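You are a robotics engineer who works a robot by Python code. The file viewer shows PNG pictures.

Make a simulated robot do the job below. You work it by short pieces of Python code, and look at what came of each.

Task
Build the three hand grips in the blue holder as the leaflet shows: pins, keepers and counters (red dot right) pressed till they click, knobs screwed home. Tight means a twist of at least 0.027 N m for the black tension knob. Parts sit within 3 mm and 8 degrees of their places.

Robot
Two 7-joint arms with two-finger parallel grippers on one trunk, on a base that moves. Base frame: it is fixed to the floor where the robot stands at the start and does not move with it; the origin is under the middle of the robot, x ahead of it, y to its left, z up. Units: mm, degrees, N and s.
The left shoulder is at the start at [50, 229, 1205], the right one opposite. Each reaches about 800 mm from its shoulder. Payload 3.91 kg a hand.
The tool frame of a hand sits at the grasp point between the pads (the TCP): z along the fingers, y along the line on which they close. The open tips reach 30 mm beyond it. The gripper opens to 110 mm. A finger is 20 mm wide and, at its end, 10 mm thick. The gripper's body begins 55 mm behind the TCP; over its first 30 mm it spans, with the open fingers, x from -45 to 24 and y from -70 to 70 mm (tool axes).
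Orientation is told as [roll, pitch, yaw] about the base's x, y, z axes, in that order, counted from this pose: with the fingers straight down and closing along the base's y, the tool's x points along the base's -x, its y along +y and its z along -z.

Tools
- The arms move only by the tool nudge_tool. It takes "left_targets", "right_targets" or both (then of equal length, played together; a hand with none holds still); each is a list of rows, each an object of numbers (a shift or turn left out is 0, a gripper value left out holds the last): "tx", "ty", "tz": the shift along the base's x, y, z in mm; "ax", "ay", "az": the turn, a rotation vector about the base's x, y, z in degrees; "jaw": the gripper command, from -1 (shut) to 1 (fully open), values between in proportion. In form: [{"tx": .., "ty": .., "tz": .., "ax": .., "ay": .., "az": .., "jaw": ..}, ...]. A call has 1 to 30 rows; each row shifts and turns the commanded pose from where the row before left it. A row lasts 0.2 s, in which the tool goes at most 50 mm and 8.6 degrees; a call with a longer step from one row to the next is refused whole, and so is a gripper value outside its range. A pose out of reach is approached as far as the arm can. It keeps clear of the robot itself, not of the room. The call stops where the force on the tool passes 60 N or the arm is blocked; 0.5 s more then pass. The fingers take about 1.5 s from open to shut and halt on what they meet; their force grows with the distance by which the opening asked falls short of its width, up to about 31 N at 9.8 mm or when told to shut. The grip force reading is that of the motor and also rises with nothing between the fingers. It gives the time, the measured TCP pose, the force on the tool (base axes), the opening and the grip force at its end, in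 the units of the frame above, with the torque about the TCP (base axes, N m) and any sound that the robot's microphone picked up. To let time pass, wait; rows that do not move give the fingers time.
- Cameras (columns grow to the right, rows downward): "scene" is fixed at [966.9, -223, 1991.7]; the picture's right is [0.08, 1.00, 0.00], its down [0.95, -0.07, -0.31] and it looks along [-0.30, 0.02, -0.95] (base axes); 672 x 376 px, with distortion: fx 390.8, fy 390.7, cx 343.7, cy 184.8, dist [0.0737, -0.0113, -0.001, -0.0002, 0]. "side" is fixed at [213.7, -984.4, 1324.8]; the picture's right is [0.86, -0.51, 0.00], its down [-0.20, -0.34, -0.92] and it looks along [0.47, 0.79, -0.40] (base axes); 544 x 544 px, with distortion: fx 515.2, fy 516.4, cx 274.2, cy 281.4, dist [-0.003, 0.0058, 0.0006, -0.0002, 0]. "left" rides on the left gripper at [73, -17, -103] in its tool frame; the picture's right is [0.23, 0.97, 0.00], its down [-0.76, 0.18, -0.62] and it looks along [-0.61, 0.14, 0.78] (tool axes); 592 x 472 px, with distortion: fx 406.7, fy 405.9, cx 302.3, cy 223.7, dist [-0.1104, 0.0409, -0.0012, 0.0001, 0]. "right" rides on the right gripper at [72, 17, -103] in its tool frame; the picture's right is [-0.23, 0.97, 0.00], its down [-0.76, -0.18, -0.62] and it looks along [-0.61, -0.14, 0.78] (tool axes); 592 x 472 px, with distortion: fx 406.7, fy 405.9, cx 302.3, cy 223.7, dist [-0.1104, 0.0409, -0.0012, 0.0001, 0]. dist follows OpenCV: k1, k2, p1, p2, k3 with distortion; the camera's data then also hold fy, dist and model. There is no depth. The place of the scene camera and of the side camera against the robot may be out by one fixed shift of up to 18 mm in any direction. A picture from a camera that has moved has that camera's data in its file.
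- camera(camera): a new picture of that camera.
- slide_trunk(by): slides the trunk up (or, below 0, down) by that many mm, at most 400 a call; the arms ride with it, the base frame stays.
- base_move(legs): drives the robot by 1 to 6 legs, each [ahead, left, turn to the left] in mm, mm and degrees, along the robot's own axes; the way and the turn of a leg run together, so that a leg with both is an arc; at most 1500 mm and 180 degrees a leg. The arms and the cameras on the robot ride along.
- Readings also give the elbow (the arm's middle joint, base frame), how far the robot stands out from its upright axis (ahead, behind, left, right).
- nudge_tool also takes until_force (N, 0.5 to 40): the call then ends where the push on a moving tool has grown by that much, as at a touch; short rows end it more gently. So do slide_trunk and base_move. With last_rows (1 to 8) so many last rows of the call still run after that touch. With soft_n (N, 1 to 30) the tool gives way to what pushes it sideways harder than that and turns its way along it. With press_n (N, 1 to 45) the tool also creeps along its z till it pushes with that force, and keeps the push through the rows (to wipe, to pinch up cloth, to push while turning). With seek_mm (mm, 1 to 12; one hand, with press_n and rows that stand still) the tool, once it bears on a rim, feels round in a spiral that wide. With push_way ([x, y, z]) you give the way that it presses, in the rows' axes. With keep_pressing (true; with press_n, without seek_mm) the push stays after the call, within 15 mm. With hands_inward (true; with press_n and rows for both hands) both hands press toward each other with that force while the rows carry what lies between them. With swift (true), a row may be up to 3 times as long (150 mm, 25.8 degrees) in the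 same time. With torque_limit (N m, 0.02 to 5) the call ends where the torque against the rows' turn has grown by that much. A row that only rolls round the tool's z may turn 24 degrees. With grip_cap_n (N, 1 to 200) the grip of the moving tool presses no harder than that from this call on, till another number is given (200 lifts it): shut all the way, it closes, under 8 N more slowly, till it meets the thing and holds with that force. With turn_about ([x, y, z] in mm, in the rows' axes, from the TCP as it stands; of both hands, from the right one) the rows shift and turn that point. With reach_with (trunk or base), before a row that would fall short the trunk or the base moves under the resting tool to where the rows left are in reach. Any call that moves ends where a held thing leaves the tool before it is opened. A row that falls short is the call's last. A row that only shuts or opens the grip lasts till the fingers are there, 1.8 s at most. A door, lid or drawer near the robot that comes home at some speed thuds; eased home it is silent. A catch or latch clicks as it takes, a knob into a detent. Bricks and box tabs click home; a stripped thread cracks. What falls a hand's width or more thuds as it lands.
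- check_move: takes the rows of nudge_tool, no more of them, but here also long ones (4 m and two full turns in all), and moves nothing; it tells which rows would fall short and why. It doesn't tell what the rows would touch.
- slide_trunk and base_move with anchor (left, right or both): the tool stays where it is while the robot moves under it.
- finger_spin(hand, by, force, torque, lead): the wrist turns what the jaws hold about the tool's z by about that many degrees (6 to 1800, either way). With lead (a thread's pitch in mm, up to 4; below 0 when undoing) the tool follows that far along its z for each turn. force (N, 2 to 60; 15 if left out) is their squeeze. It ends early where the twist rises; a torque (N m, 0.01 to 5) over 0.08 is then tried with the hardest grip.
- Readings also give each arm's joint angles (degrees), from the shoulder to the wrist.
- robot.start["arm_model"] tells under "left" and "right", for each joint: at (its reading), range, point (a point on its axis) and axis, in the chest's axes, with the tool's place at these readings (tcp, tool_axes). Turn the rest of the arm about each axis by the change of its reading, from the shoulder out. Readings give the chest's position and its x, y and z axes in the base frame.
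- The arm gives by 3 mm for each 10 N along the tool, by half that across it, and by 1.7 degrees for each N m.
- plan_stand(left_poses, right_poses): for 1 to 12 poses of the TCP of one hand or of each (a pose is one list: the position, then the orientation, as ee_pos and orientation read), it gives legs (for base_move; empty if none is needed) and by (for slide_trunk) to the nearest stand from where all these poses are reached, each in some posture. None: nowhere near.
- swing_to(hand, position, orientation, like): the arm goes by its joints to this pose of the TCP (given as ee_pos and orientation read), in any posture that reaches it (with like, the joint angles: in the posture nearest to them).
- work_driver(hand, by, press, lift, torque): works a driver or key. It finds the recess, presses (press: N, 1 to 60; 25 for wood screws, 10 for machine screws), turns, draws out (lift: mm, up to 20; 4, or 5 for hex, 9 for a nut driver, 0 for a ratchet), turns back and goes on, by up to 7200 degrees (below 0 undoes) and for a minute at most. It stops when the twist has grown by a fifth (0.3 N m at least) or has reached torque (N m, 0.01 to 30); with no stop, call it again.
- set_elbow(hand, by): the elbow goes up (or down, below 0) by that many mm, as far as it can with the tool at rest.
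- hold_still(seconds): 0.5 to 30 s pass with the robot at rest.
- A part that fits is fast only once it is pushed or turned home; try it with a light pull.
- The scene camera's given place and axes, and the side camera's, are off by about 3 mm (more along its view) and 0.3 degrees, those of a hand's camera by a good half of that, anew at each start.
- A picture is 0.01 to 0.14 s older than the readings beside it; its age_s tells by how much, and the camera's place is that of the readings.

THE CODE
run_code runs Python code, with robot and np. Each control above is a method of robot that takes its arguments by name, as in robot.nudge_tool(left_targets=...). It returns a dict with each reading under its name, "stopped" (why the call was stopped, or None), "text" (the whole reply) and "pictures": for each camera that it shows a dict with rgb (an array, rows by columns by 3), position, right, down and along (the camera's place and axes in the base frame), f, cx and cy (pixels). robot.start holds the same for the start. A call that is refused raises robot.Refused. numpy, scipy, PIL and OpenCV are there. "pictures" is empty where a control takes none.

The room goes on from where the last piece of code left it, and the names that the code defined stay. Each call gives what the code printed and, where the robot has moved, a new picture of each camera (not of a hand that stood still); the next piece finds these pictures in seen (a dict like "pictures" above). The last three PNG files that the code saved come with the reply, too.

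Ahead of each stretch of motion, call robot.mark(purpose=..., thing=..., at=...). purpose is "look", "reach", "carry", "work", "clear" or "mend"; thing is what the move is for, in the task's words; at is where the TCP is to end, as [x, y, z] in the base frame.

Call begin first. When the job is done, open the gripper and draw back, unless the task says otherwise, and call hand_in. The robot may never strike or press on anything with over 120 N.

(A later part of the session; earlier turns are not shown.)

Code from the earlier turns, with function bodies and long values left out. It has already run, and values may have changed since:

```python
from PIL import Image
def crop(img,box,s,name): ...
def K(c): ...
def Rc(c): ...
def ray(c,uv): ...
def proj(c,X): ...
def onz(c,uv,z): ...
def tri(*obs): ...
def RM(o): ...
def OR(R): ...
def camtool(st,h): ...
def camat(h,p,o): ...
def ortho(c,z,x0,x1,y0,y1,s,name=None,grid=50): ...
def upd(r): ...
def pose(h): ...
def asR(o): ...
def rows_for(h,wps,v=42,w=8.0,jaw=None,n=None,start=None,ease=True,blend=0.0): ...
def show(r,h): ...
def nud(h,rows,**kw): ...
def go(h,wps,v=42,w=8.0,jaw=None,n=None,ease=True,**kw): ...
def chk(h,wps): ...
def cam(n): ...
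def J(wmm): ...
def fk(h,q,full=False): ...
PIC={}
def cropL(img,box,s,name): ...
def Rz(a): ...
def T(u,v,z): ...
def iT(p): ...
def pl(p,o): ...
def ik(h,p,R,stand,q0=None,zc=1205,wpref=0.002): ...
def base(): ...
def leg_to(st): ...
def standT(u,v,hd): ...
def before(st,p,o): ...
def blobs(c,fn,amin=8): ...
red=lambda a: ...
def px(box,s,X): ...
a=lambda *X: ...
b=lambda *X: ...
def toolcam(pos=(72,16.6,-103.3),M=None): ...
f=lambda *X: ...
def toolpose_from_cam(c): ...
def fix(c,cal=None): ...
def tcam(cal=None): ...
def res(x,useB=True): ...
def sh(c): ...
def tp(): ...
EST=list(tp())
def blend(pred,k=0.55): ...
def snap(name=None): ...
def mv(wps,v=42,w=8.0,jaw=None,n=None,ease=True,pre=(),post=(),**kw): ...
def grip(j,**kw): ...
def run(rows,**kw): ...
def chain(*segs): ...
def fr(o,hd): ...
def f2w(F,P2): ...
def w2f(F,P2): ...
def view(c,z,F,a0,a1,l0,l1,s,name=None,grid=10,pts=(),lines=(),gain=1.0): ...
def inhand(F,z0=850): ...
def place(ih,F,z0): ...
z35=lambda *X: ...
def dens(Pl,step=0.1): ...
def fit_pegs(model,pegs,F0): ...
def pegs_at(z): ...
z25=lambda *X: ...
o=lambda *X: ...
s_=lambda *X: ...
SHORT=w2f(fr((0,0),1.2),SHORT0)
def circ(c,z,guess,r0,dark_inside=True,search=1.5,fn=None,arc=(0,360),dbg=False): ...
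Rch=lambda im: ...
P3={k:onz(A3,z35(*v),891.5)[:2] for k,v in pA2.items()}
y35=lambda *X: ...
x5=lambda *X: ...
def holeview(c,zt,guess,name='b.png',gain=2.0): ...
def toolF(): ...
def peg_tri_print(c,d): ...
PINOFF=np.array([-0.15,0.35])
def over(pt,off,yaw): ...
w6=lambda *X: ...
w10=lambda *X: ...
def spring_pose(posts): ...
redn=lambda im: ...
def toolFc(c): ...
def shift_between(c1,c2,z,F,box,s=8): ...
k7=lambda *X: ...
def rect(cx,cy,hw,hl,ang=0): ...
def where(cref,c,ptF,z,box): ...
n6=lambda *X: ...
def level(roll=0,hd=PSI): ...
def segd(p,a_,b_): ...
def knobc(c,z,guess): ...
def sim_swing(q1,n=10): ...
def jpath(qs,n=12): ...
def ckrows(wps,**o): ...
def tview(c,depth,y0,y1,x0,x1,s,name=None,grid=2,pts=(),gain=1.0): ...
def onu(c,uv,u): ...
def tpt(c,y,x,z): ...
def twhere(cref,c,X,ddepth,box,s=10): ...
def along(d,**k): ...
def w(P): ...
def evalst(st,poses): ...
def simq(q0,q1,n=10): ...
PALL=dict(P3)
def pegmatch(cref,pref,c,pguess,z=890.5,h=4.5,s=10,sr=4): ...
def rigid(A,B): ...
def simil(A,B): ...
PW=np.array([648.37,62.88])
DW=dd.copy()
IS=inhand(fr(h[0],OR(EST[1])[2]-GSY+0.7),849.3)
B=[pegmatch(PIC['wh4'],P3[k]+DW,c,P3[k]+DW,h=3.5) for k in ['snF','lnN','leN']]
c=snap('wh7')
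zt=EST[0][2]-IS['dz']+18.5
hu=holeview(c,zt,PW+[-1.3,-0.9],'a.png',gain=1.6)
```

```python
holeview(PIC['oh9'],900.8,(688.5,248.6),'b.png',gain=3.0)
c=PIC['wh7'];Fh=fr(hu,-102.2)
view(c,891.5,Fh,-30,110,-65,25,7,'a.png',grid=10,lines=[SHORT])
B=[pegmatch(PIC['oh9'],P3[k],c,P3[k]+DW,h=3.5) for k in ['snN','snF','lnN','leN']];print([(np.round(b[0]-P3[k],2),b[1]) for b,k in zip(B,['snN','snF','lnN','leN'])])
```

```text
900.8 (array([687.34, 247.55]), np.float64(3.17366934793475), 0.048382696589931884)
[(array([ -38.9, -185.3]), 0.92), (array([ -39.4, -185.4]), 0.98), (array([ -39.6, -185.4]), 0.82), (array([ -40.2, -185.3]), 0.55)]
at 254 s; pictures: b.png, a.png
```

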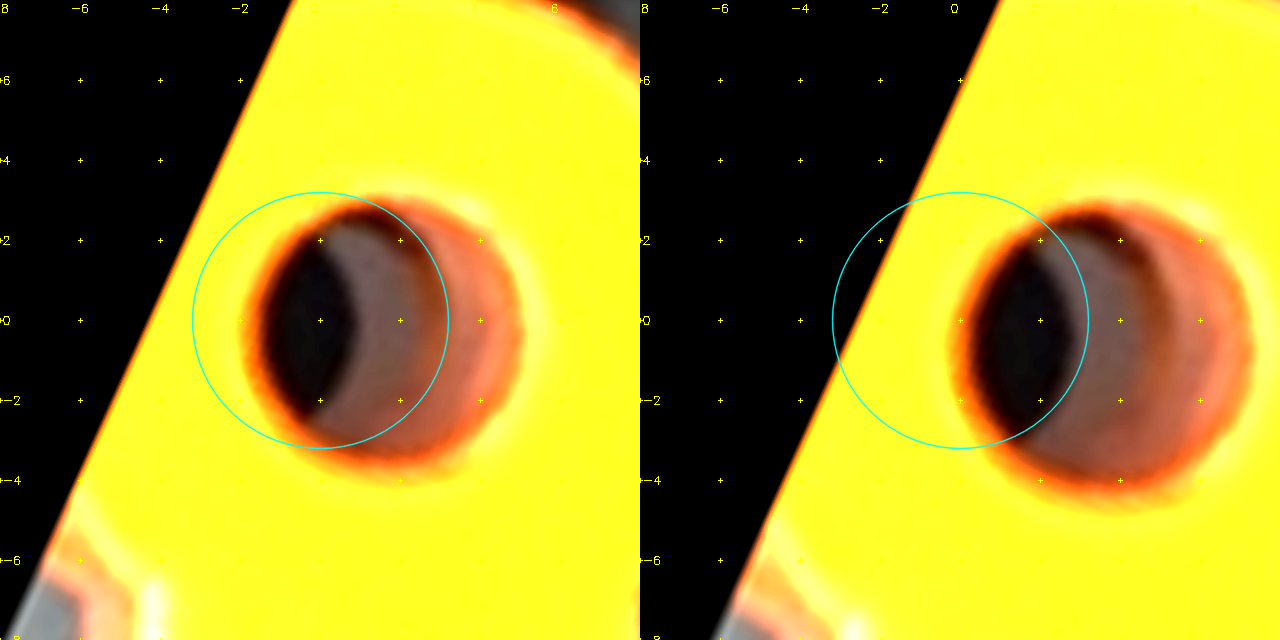

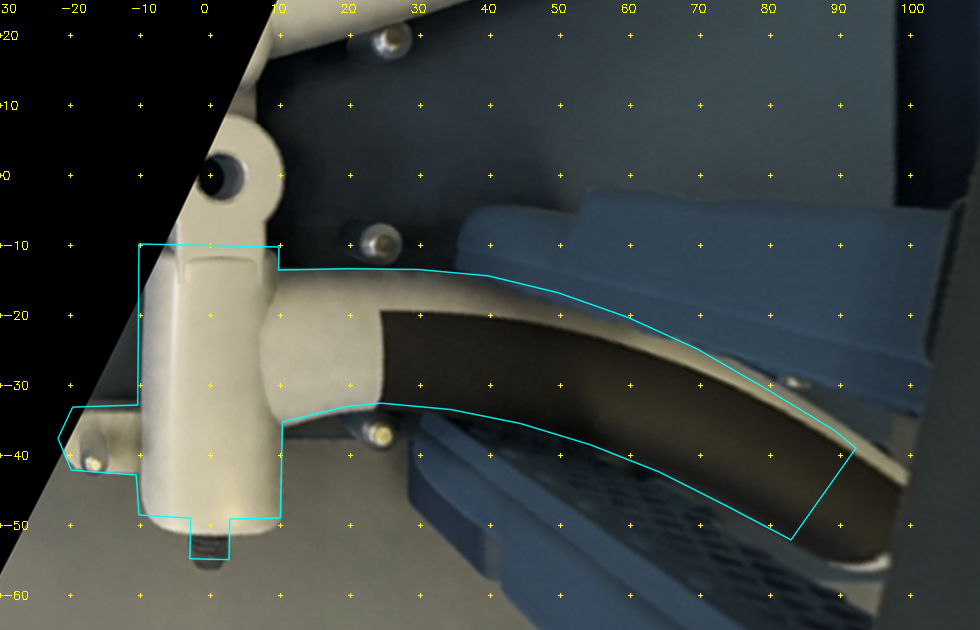

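```python
robot.mark(purpose='clear', thing='white short handle', at=[613,24,960])
r=grip(J(30))
c=snap('wh8');hu=holeview(c,899.9,hu,'a.png',gain=1.6);PW=hu.copy()
for k in PIC:
    if k.startswith(('pin','spr','kp','ct','kn','rail')): print(k,np.round(PIC[k]['tp'][0],1),np.round(OR(PIC[k]['tp'][1]),1))
p2=np.array([590.5,-375.7])
robot.mark(purpose='reach', thing='pin for the white grip', at=[590.5,-375.7,903.6])
p0=EST[0].copy()
r=mv([(p0+[0,0,28],None),(p0+[0,-35,52],[0,0,-122]),(np.r_[p2+[0,40],965],[0,0,173]),(np.r_[p2,930],[0,0,168])],jaw=J(27))
c=snap('wp0')
view(c,877.5,toolFc(c),-25,25,-25,25,16,'b.png',grid=5)
```

```text
right t 254.9 pos [611.9, 24.0, 917.8] ori [-0.1, 0.1, -114.2] F [0.6, 0.3, 0.2] M [0.0, -0.01, 0.0] w 30.1 gf 0.1 stop None
    right joints allow a turn about the tool's z of: [150.0, -190.0]
899.9 (array([648.21,  61.61]), np.float64(3.262070057141738), 0.04937181098178245)
pin0 [ 647.9 -383.3  944.8] [  0.  -0. 168.]
pin1 [ 638.8 -385.3  903.7] [  0.1  -0.  168. ]
pin2 [ 639.  -385.3  903.5] [ -0.1  -0.  168. ]
pin3 [ 638.2 -385.3  944.6] [ -0.2  -0.1 168. ]
pin4 [697.7 245.8 968.3] [ -0.    0.1 168. ]
pin5 [687.7 248.6 961.4] [ -0.    0.1 168. ]
pin6 [686.5 249.5 937.7] [  0.2  -0.2 168. ]
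pin7 [686.8 249.1 931.8] [ -0.1   0.  167.8]
pin8 [685.1 249.1 974.9] [  0.    0.  167.9]
spr0 [ 618.4 -463.3  928.5] [   0.1   -0.  -106.6]
spr1 [ 618.  -463.6  897.6] [   0.1   -0.1 -106.3]
spr2 [ 618.2 -463.8  897.5] [   0.1   -0.1 -106.3]
spr3 [670.3 283.3 942.7] [   0.     0.  -148.7]
spr4 [669.8 284.9 917.8] [   0.1    0.1 -148.6]
spr5 [677.6 276.4 961.7] [   0.1    0.1 -148.6]
kp0 [ 629.8 -424.3  927.4] [  -0.    -0.1 -156.9]
kp1 [ 629.2 -424.4  898.7] [  -0.    -0.2 -156.9]
kp2 [ 628.7 -424.7  898.2] [   0.1    0.  -156.9]
kp3 [683.2 292.5 948.2] [  -0.1   -0.1 -157.2]
kp4 [683.7 293.1 931.3] [  -0.1   -0.2 -157.4]
kp5 [682.4 292.1 924.4] [  -0.1    0.  -157.4]
rail0 [719.5 176.5 966.1] [  -0.2    0.2 -109.7]
ct0 [ 608.1 -531.4  929.9] [   0.2   -0.  -102.7]
ct1 [ 606.6 -531.1  899.2] [  -0.1   -0.1 -102.5]
ct2 [ 606.3 -531.   899.1] [  -0.2   -0.1 -102.5]
ct3 [729.1 148.  954.6] [  0.    0.1 -79.7]
ct4 [725.4 162.3 942.4] [  0.   -0.  -79.4]
ct5 [725.9 161.8 936.6] [  0.1  -0.1 -79.4]
ct6 [725.5 161.9 972.8] [  0.   -0.1 -79.3]
kn0 [ 587.2 -579.7  934.9] [ -0.1  -0.  167.9]
kn1 [ 585.5 -578.3  900.7] [  0.   -0.  167.8]
kn2 [ 585.7 -579.3  901.2] [ -0.   -0.1 167.8]
kn3 [538.3 278.8 899.6] [  70.6   89.8 -121.6]
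kn4 [571.2 276.  893.4] [-72.5  89.9  95.8]
kn5 [594.3 269.6 892.5] [-75.7  89.8  92.6]
kn6 [604.3 267.2 893.3] [-62.6  89.7 105.7]
kn7 [605.9 266.4 893.3] [ 142.4  -89.6 -154. ]
knob_done [605.9 266.1 892.9] [-91.1 -60.3  79.2]
right t 258.0 pos [589.5, -374.3, 932.3] ori [0.1, -0.1, 168.3] F [0.7, 0.2, 0.2] M [0.01, -0.04, 0.01] w 27.1 gf 0.0 stop None
    right joints allow a turn about the tool's z of: [140.0, -200.0]
    est [ 590.25 -375.11  930.86] [  0.04  -0.1  168.17] err [-0.25  0.59  0.86] q [87.1, 96.8, -102.4, 110.1, -95.0, 75.8, 28.3]
at 258 s; pictures: scene, right, side, a.png, b.png
```

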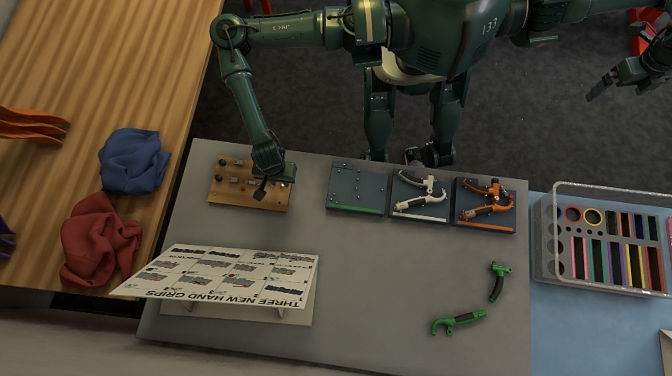

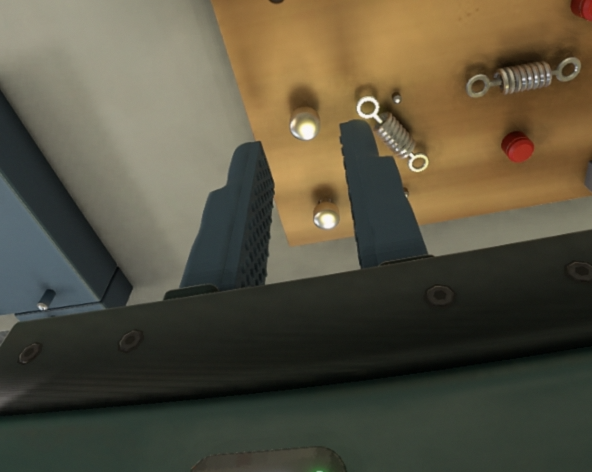

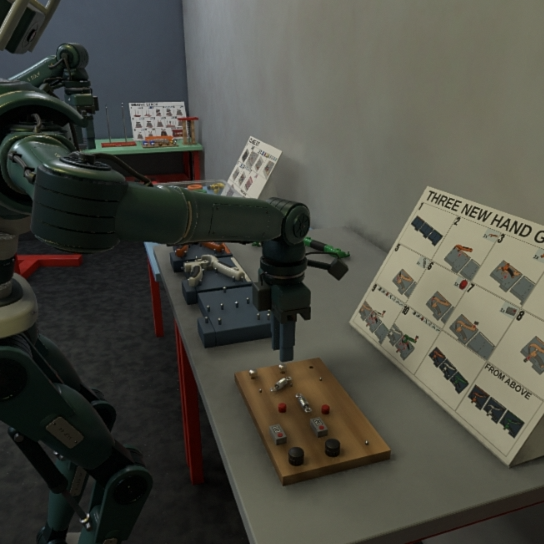

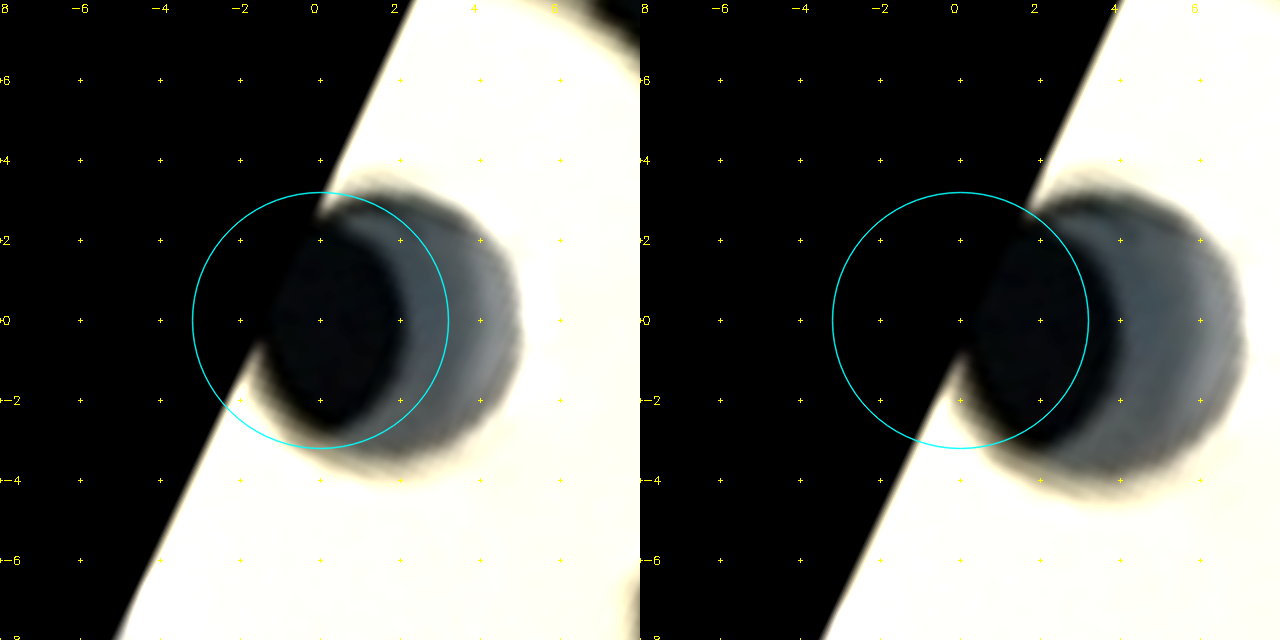

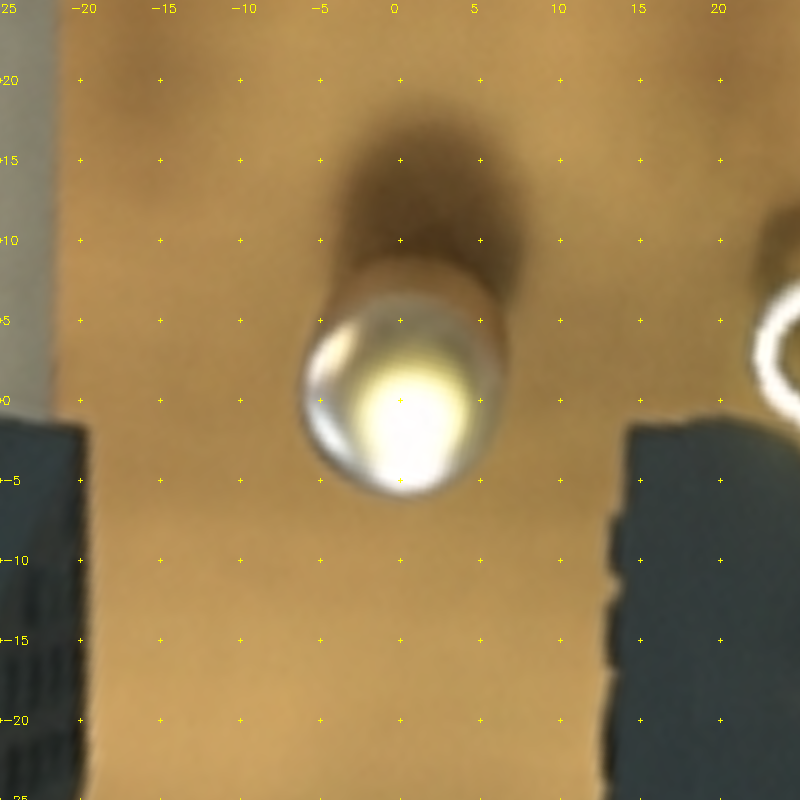

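```python
pc=f2w(toolFc(PIC['wp0']),(0.2,0.5));g=over(pc,PINOFF,168)
r=mv([(np.r_[g,903.6],[0,0,168])],v=12,jaw=J(21))
c=snap('wp1')
i1=view(PIC['pin1'],877.5,toolFc(PIC['pin1']),-16,16,-14,18,18,grid=4,pts=[(0,0,6.5)])
i2=view(c,877.5,toolFc(c),-16,16,-14,18,18,grid=4,pts=[(0,0,6.5)])
Image.fromarray(np.hstack([i1,i2])).save('a.png')
```

```text
right t 259.1 pos [590.6, -376.5, 902.6] ori [0.1, -0.1, 168.3] F [-0.5, 0.6, -0.5] M [-0.04, 0.02, 0.01] w 21.3 gf 0.1 stop None
    right joints allow a turn about the tool's z of: [140.0, -200.0]
    est [ 590.26 -376.19  903.06] [  0.05  -0.13 168.16] err [-0.06 -0.7  -0.54] q [84.0, 95.1, -104.9, 108.1, -96.2, 70.4, 28.5]
at 259 s; pictures: scene, right, side, a.png
```

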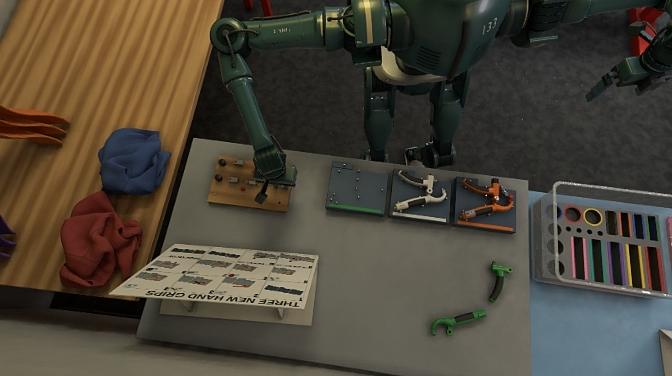

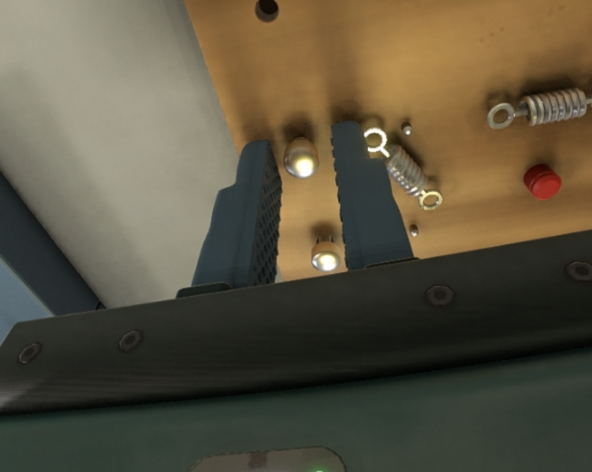

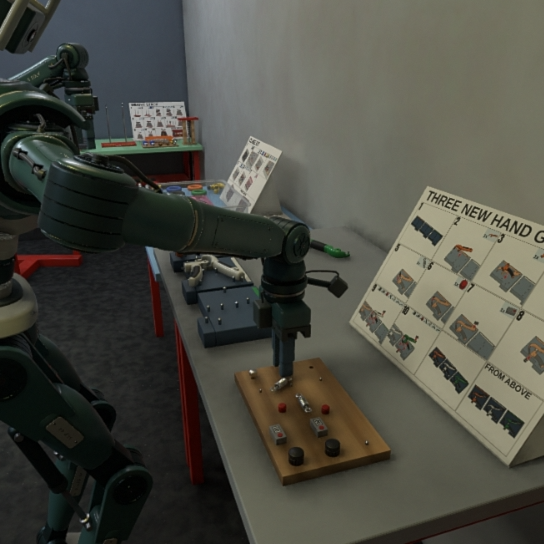

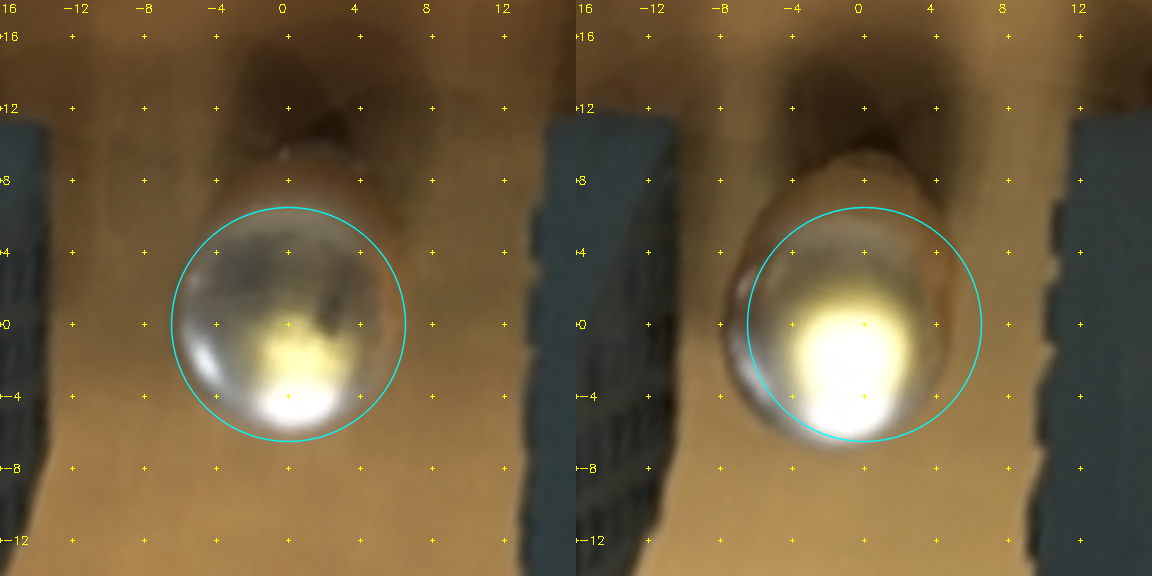

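```python
d=f2w(fr((0,0),toolF()[2]),(-1.4,-0.9))
r=run([dict(tx=float(d[0]),ty=float(d[1]),tz=0.4),dict(jaw=-1.)])
c=snap('wp2');zg=EST[0][2]
r=run([dict(tz=4),dict(tz=8),dict(tz=14),dict(tz=16)])
c3=snap('wp3')
ims=[view(cc,cc['tp'][0][2]-26,toolFc(cc),-14,14,-14,26,12,grid=4,pts=[(0,0,6.5)]) for cc in (PIC['pin2'],c,PIC['pin3'],c3)]
Image.fromarray(np.hstack(ims)).save('a.png')
```

```text
right t 259.8 pos [588.4, -374.9, 903.1] ori [0.1, -0.3, 167.8] F [1.1, 0.5, -0.4] M [-0.01, 0.02, 0.02] w 11.4 gf 31.5 stop None
    right joints allow a turn about the tool's z of: [140.0, -200.0]
    est [ 588.93 -374.8   902.76] [  0.05  -0.22 167.94] err [-0.74 -0.17 -0.7 ] q [84.0, 95.2, -104.8, 108.5, -96.3, 70.4, 29.2]
right t 261.1 pos [588.7, -373.2, 945.1] ori [0.1, -0.3, 167.8] F [0.0, 0.8, 0.1] M [0.02, 0.0, 0.04] w 11.3 gf 30.9 stop None
    right joints allow a turn about the tool's z of: [140.0, -200.0]
    est [ 588.91 -374.39  944.75] [  0.05  -0.27 167.86] err [-0.02  0.41 -0.  ] q [86.4, 97.7, -99.1, 111.1, -94.1, 78.2, 28.7]
at 261 s; pictures: scene, right, side, a.png
```

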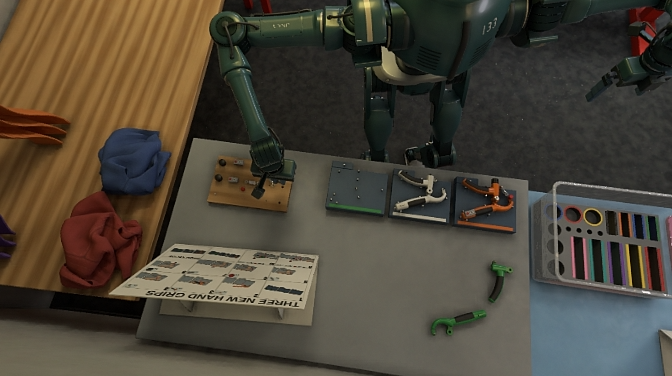

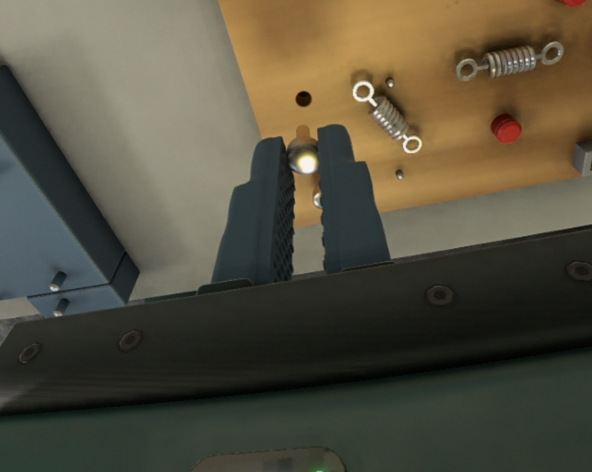

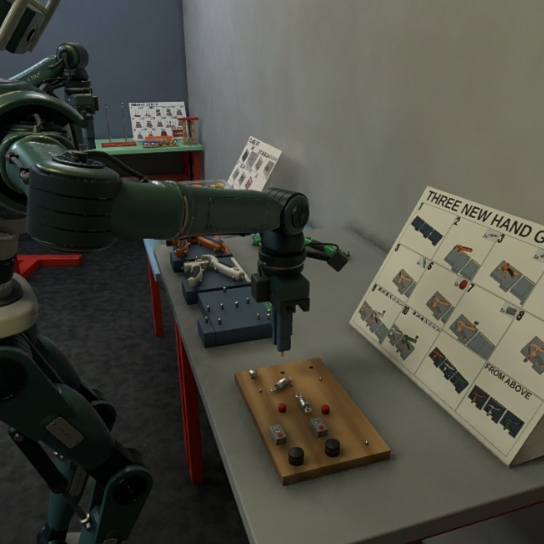

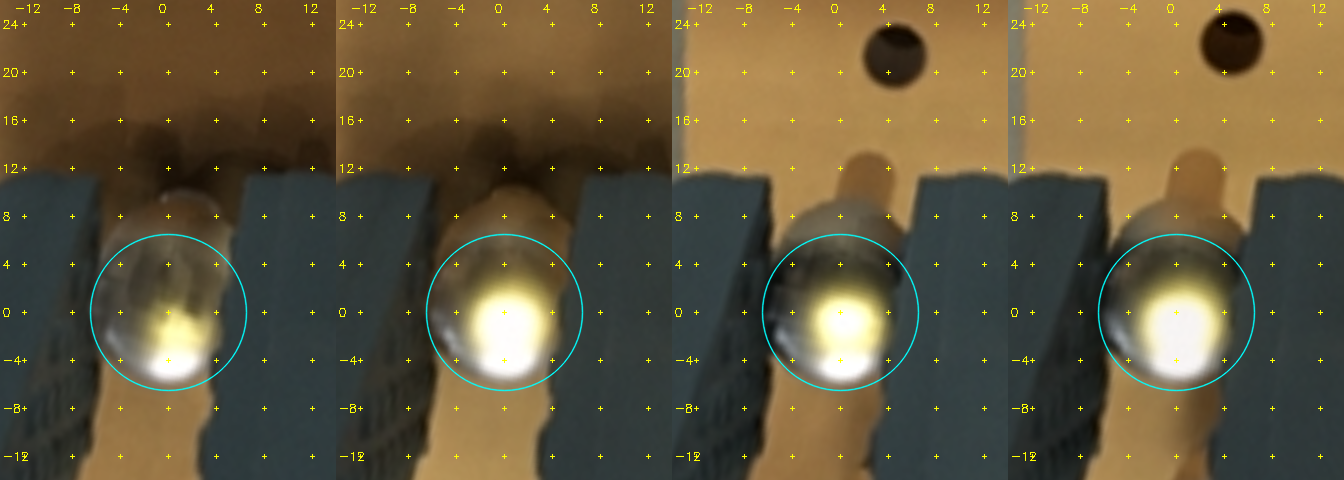

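```python
PO=np.array([-0.55,0.5])
g=over(PW,PO,168)
robot.mark(purpose='carry', thing='pin for the white grip', at=[float(g[0]),float(g[1]),931.5])
p0=EST[0].copy()
r=mv([(p0+[5,40,25],[0,0,168]),(np.r_[g+[-3,-25],974],[0,0,168]),(np.r_[g,961],[0,0,168])])
c=snap('wp4')
h=circ(c,900,PW,3.25,fn=Rch);print(h,w2f(toolFc(c),h[0]))
co=PIC['pin5'];ho=circ(co,900,(687.5,248.5),3.25,fn=Rch);print(ho,w2f(toolFc(co),ho[0]))
ims=[view(cc,900,toolFc(cc),-14,14,-14,14,20,grid=4,pts=[(0,0,3.25)]) for cc in (co,c)]
Image.fromarray(np.hstack(ims)).save('a.png')
```

```text
right t 263.8 pos [645.2, 60.7, 960.7] ori [-0.3, 0.3, 168.2] F [-0.4, -0.1, -0.1] M [0.0, -0.01, -0.02] w 11.3 gf 31.1 stop None
    right joints allow a turn about the tool's z of: [70.0, -270.0]
    est [646.55  60.76 961.3 ] [ -0.16   0.13 168.12] err [-1.05 -0.41  0.3 ] q [86.1, 26.8, -94.4, 109.0, -95.6, 85.2, 97.0]
(array([647.66,  63.81]), np.float64(3.1125244481373526), 0.12275944104271752) [-3.21  0.46]
(array([687.2 , 248.44]), np.float64(3.2748598055986395), 0.13436389867126075) [ 0.3  -0.43]
at 264 s; pictures: scene, right, side, a.png
```

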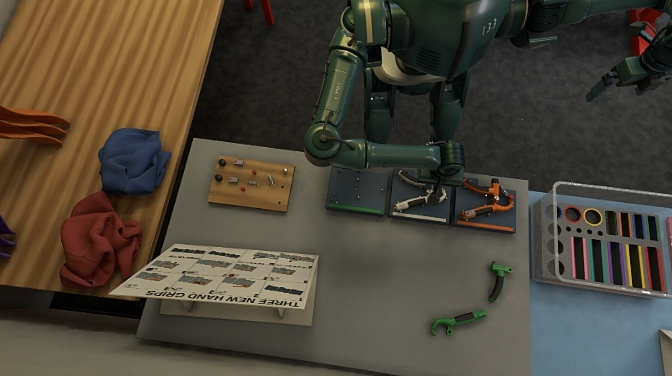

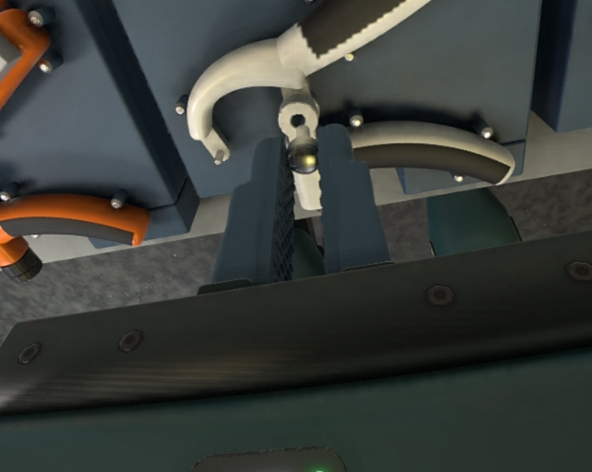

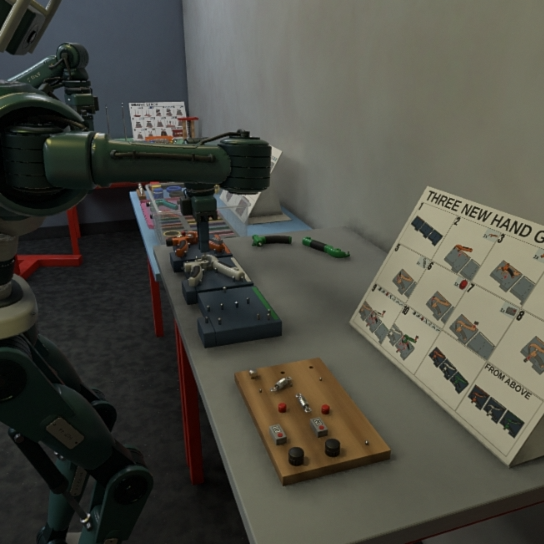

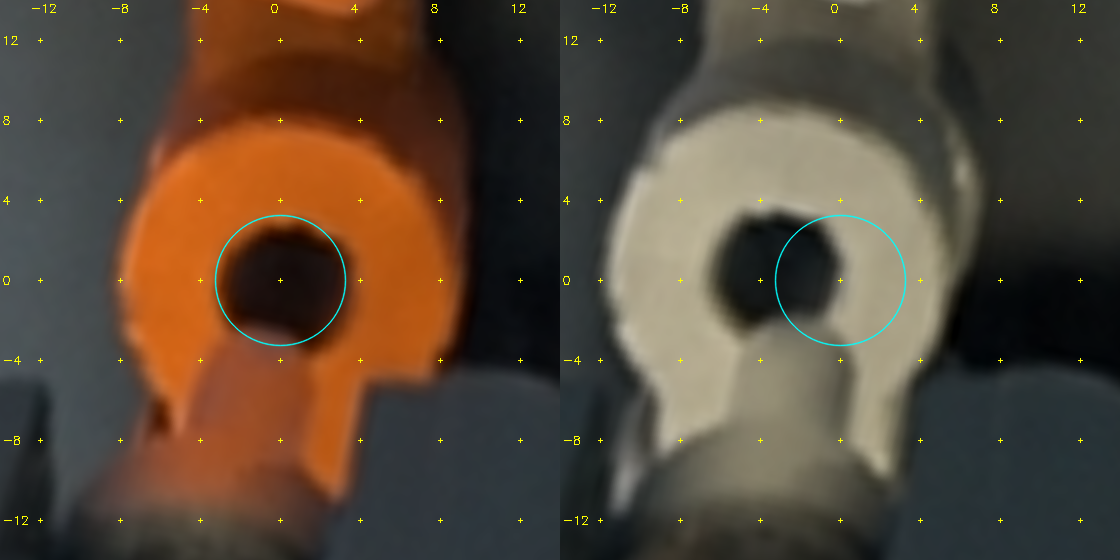

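```python
d=f2w(fr((0,0),toolF()[2]),(-2.65,-0.05))
r=run([dict(tx=float(d[0]),ty=float(d[1]),tz=-3),dict(tz=-2)])
c=snap('wp5')
h=circ(c,900,h[0],8.2,dark_inside=False,fn=Rch,arc=(toolF()[2]+20,toolF()[2]+200));print(h,w2f(toolFc(c),h[0]))
c4=PIC['wp4'];h4=circ(c4,900,(647.66,63.81),8.2,dark_inside=False,fn=Rch,arc=(toolF()[2]+20,toolF()[2]+200));print(h4,w2f(toolFc(c4),h4[0]))
print(where(c4,c,(-3.21,0.46),900,(-12,5,0,12)))
view(c,900,toolFc(c),-14,14,-14,14,20,'a.png',grid=4,pts=[(*PO,3.25)])
```

```text
right t 264.5 pos [647.4, 63.1, 957.1] ori [-0.2, 0.3, 168.3] F [0.1, -0.2, -0.6] M [0.03, 0.01, -0.02] w 11.3 gf 31.1 stop None
    right joints allow a turn about the tool's z of: [70.0, -270.0]
    est [646.95  63.19 956.49] [ -0.21   0.18 168.19] err [-0.1  -0.18  0.19] q [85.6, 26.2, -94.6, 108.3, -96.1, 84.8, 96.9]
(array([647.47,  62.88]), np.float64(8.427348186375113), 0.04347872283180987) [0.19 0.57]
(array([647.67,  63.89]), np.float64(8.3643819003882), 0.06607953965911495) [-3.29  0.45]
(array([0.14, 0.77]), 0.98)
at 265 s; pictures: scene, right, side, a.png
```

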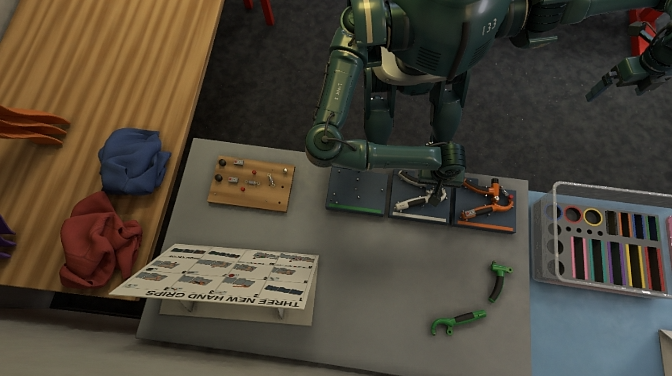

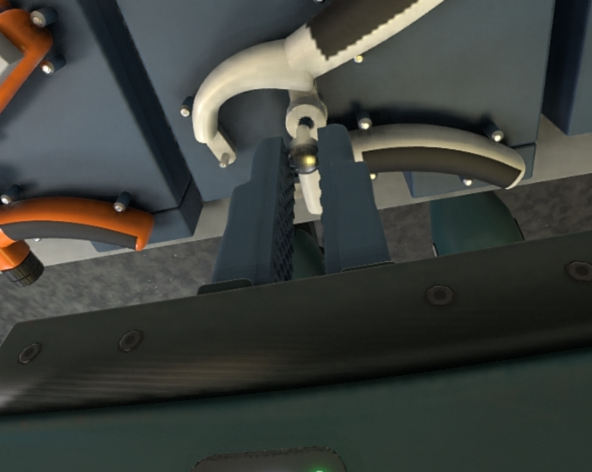

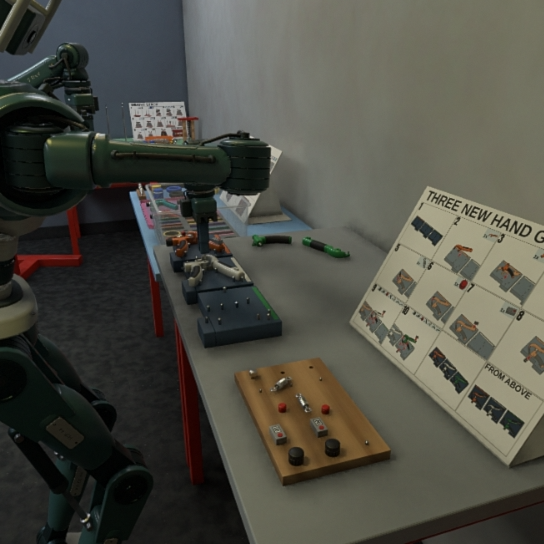

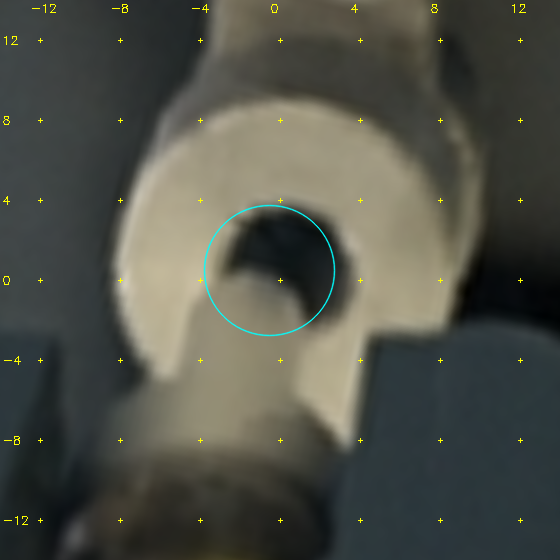

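```python
d=f2w(fr((0,0),toolF()[2]),(0.75,0.0))
robot.mark(purpose='work', thing='pin for the white grip', at=[float(EST[0][0]),float(EST[0][1]),931.5])
r=run([dict(tx=float(d[0]),ty=float(d[1]),tz=-2)]+[dict(tz=-2.5)]*9,until_force=4)
c=snap('wp6')
ims=[view(cc,900,toolFc(cc),-16,16,-12,20,18,grid=4) for cc in (PIC['pin6'],c)]
Image.fromarray(np.hstack(ims)).save('a.png')
```

```text
right t 266.1 pos [646.6, 62.7, 950.5] ori [-0.2, 0.3, 168.3] F [0.0, -0.3, 0.3] M [-0.01, 0.02, 0.01] w 11.3 gf 30.5 stop stopped in row 5 (right hand): the force on the tool changed by as much as was asked; the commanded pose now lies on the row's line, as far along as the tool got
    right joints allow a turn about the tool's z of: [70.0, -270.0] | stopped in row 5 (right hand): the force on the tool changed by as much as was asked; the commanded pose now lies on the row's line, as far along as the tool got
    est [646.96  62.42 950.63] [ -0.24   0.24 168.27] err [ 0.16 -0.03 18.64] q [85.0, 26.4, -95.0, 108.0, -96.9, 84.3, 96.6]
at 266 s; pictures: scene, right, side, a.png
```

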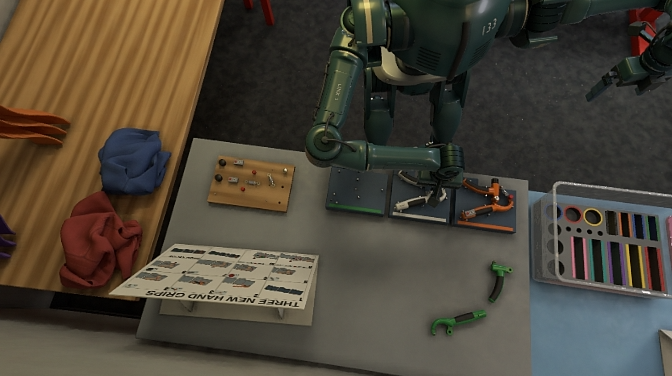

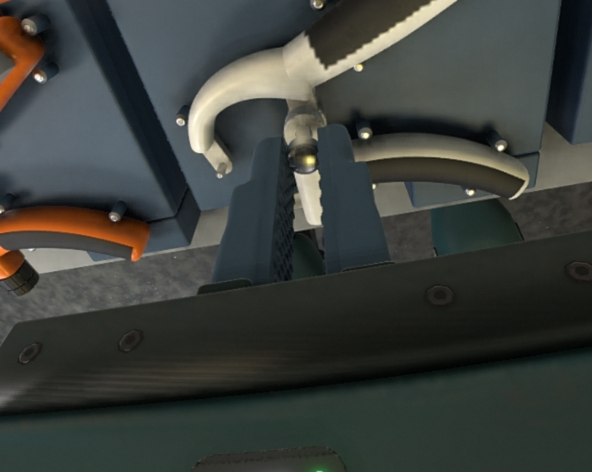

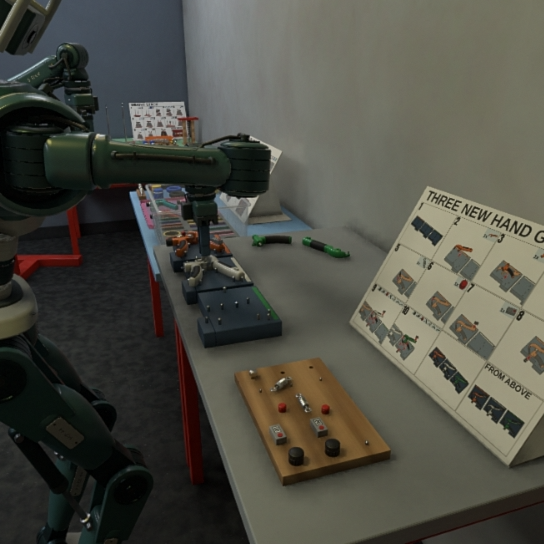

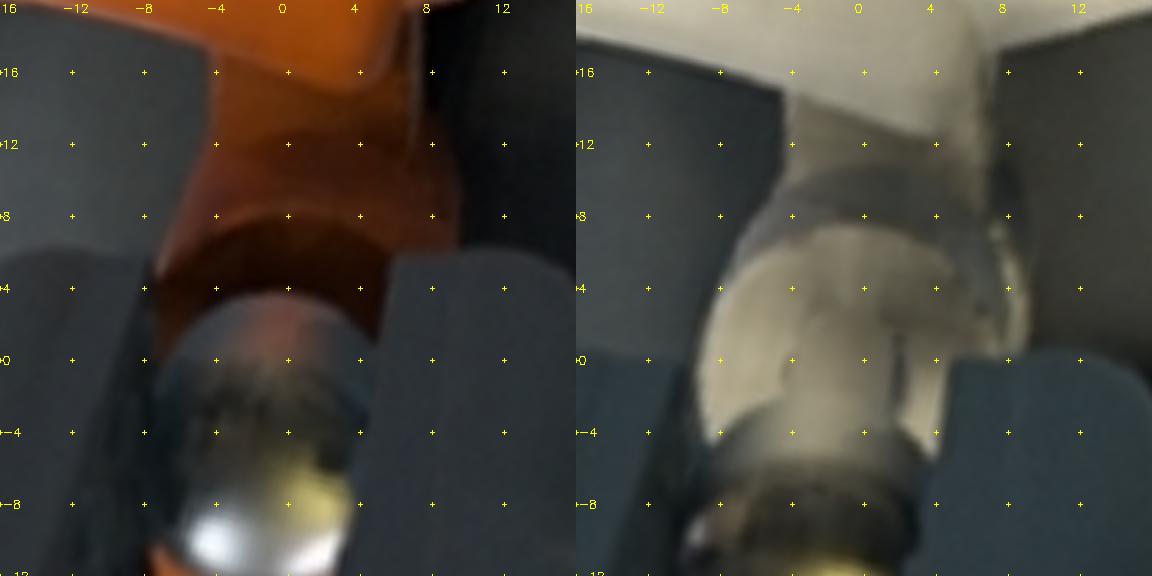

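```python
c=PIC['wp6'];c5=PIC['wp5']
PWp={k:v+DW+[-0.5,0] for k,v in PALL.items()}
kk=['hook','snF','lnN','seF','seN']
B=[pegmatch(c5,PWp[k],c,PWp[k],h=4) for k in kk];print([(k,np.round(b[0]-PWp[k],2),b[1]) for b,k in zip(B,kk)])
print(simil([PWp[k] for k in kk],[b[0] for b in B]))
print(where(c5,c,(0.17,0.65),900,(-10,4,4,11)))
ims=[view(cc,900,fr(PW,258),-30,30,-16,30,10,grid=4) for cc in (c5,c)]
Image.fromarray(np.hstack(ims)).save('a.png')
cropL(c['rgb'],(265,85,345,185),10,'b.png')
```

```text
[('hook', array([-1.3,  0.8]), 0.99), ('snF', array([-1.4,  0.4]), 1.0), ('lnN', array([-1.3,  0.5]), 0.99), ('seF', array([-1.4,  0.2]), 1.0), ('seN', array([-1.5,  0.3]), 0.99)]
(np.float64(1.0037811050772114), np.float64(0.07757194826958666), array([-0.03-0.03j,  0.02+0.07j,  0.04-0.02j, -0.02+0.02j, -0.01-0.04j]))
(array([-0.87, -0.61]), 0.9)
at 266 s; pictures: a.png, b.png
```

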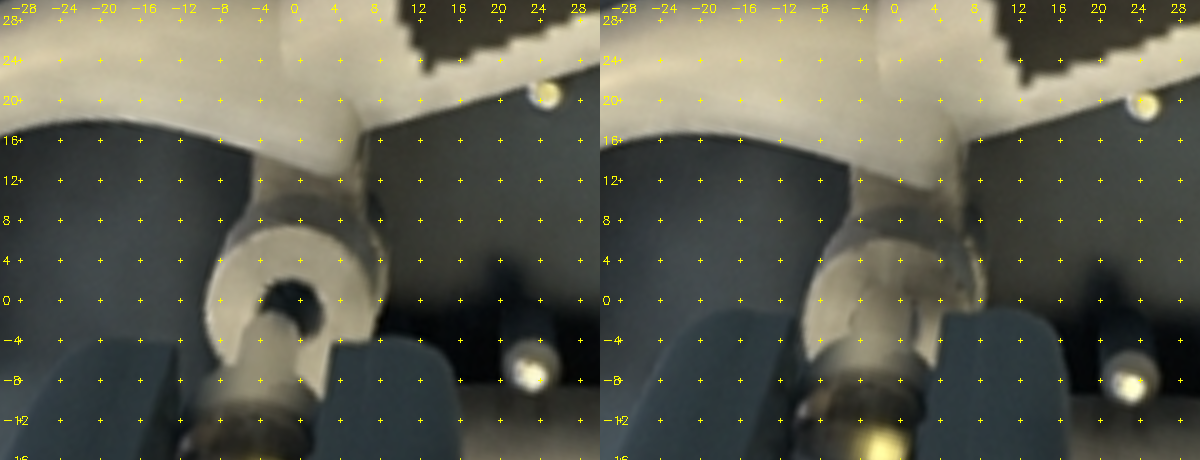

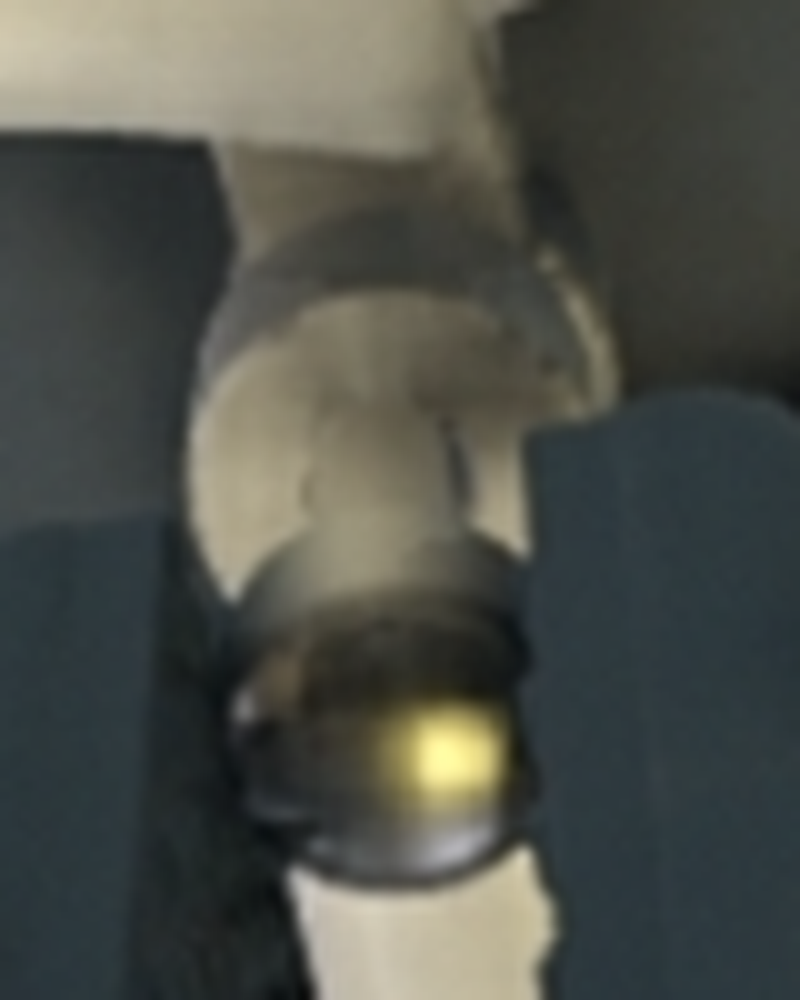

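```python
d=f2w(fr((0,0),toolF()[2]),(-0.15,-1.0))
r=run([dict(tx=float(d[0]),ty=float(d[1]),tz=0.3)]+[dict(tz=-2)]*8,until_force=5)
c=snap('wp7')
print(where(c5,c,(0.17,0.65),900,(-10,4,5,12)))
ims=[view(cc,900,toolFc(cc),-16,16,-12,20,18,grid=4) for cc in (PIC['pin6'],c)]
Image.fromarray(np.hstack(ims)).save('a.png')
```

```text
right t 267.4 pos [647.2, 63.4, 951.3] ori [-0.2, 0.3, 168.3] F [0.0, 0.0, -0.2] M [0.01, -0.03, -0.04] w 11.3 gf 31.0 stop stopped in row 4 (right hand): the force on the tool changed by as much as was asked; the commanded pose now lies on the row's line, as far along as the tool got
    right joints allow a turn about the tool's z of: [70.0, -270.0] | stopped in row 4 (right hand): the force on the tool changed by as much as was asked; the commanded pose now lies on the row's line, as far along as the tool got
    est [646.94  63.59 950.5 ] [ -0.24   0.22 168.26] err [ 0.93  0.81 15.57] q [84.9, 26.2, -95.0, 108.0, -96.9, 84.4, 96.9]
(array([-0.14,  0.24]), 0.94)
at 267 s; pictures: scene, side, a.png
```

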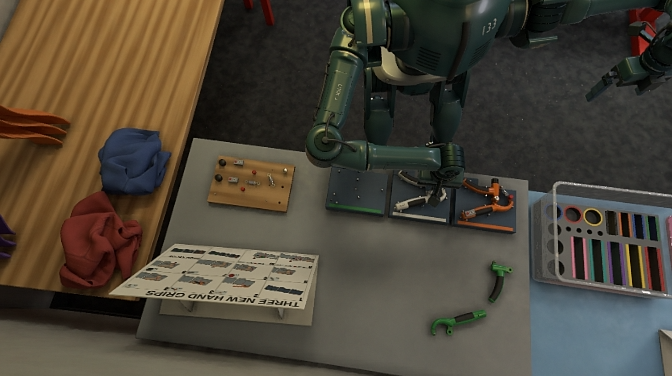

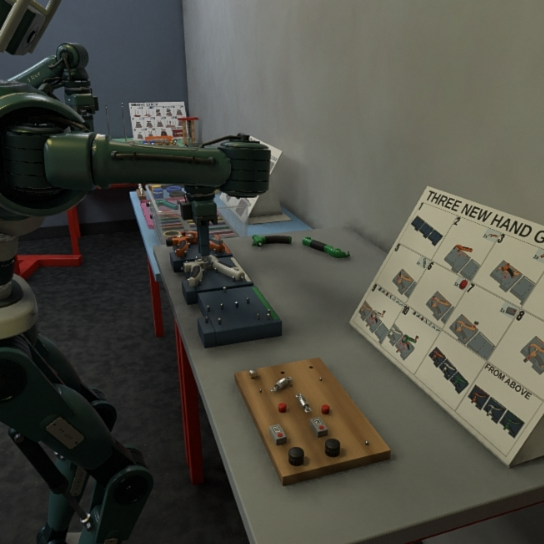

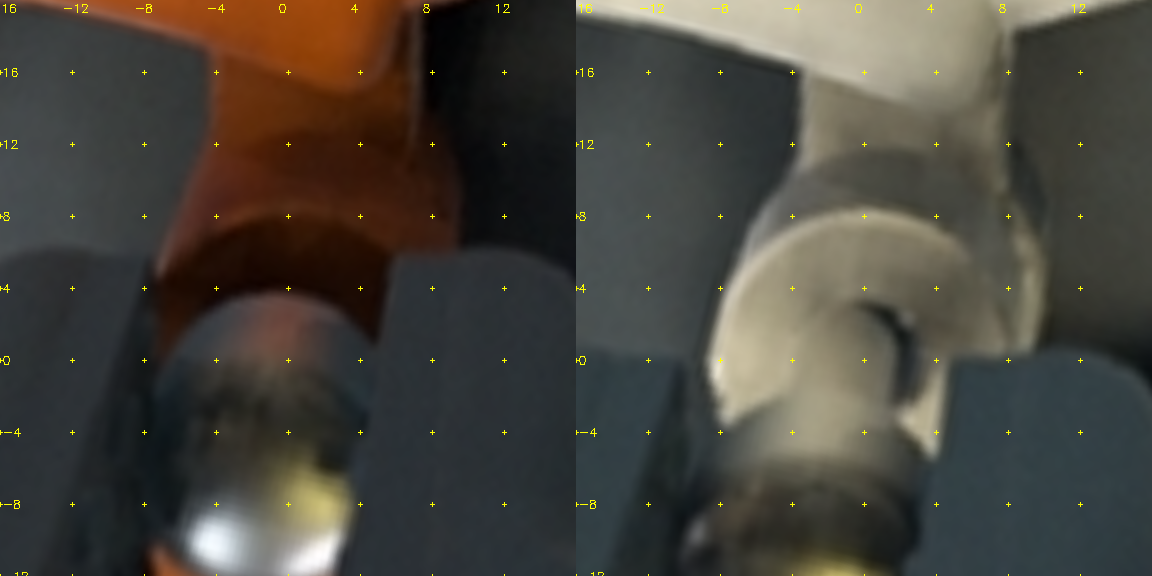

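```python
d=f2w(fr((0,0),toolF()[2]),(0.95,0.25))
r=run([dict(tx=float(d[0]),ty=float(d[1]),tz=0.2)])
c=snap('wp8')
print(where(c5,c,(0.17,0.65),900,(-10,4,5,12)))
ims=[view(cc,900,toolFc(cc),-10,10,-8,12,30,grid=2,gain=1.2) for cc in (PIC['wp6'],c)]
Image.fromarray(np.hstack(ims)).save('a.png')
```

```text
right t 267.9 pos [647.3, 62.1, 949.6] ori [-0.1, 0.3, 168.1] F [-0.1, 0.8, -0.2] M [0.03, 0.0, 0.02] w 11.3 gf 31.1 stop None
    right joints allow a turn about the tool's z of: [70.0, -270.0]
    est [647.33  62.29 950.66] [ -0.21   0.23 168.19] err [ 0.35 -0.32 -0.03] q [84.9, 26.4, -95.0, 108.2, -96.9, 84.4, 96.8]
(array([-1.03, -0.01]), 0.94)
at 268 s; pictures: scene, side, a.png
```

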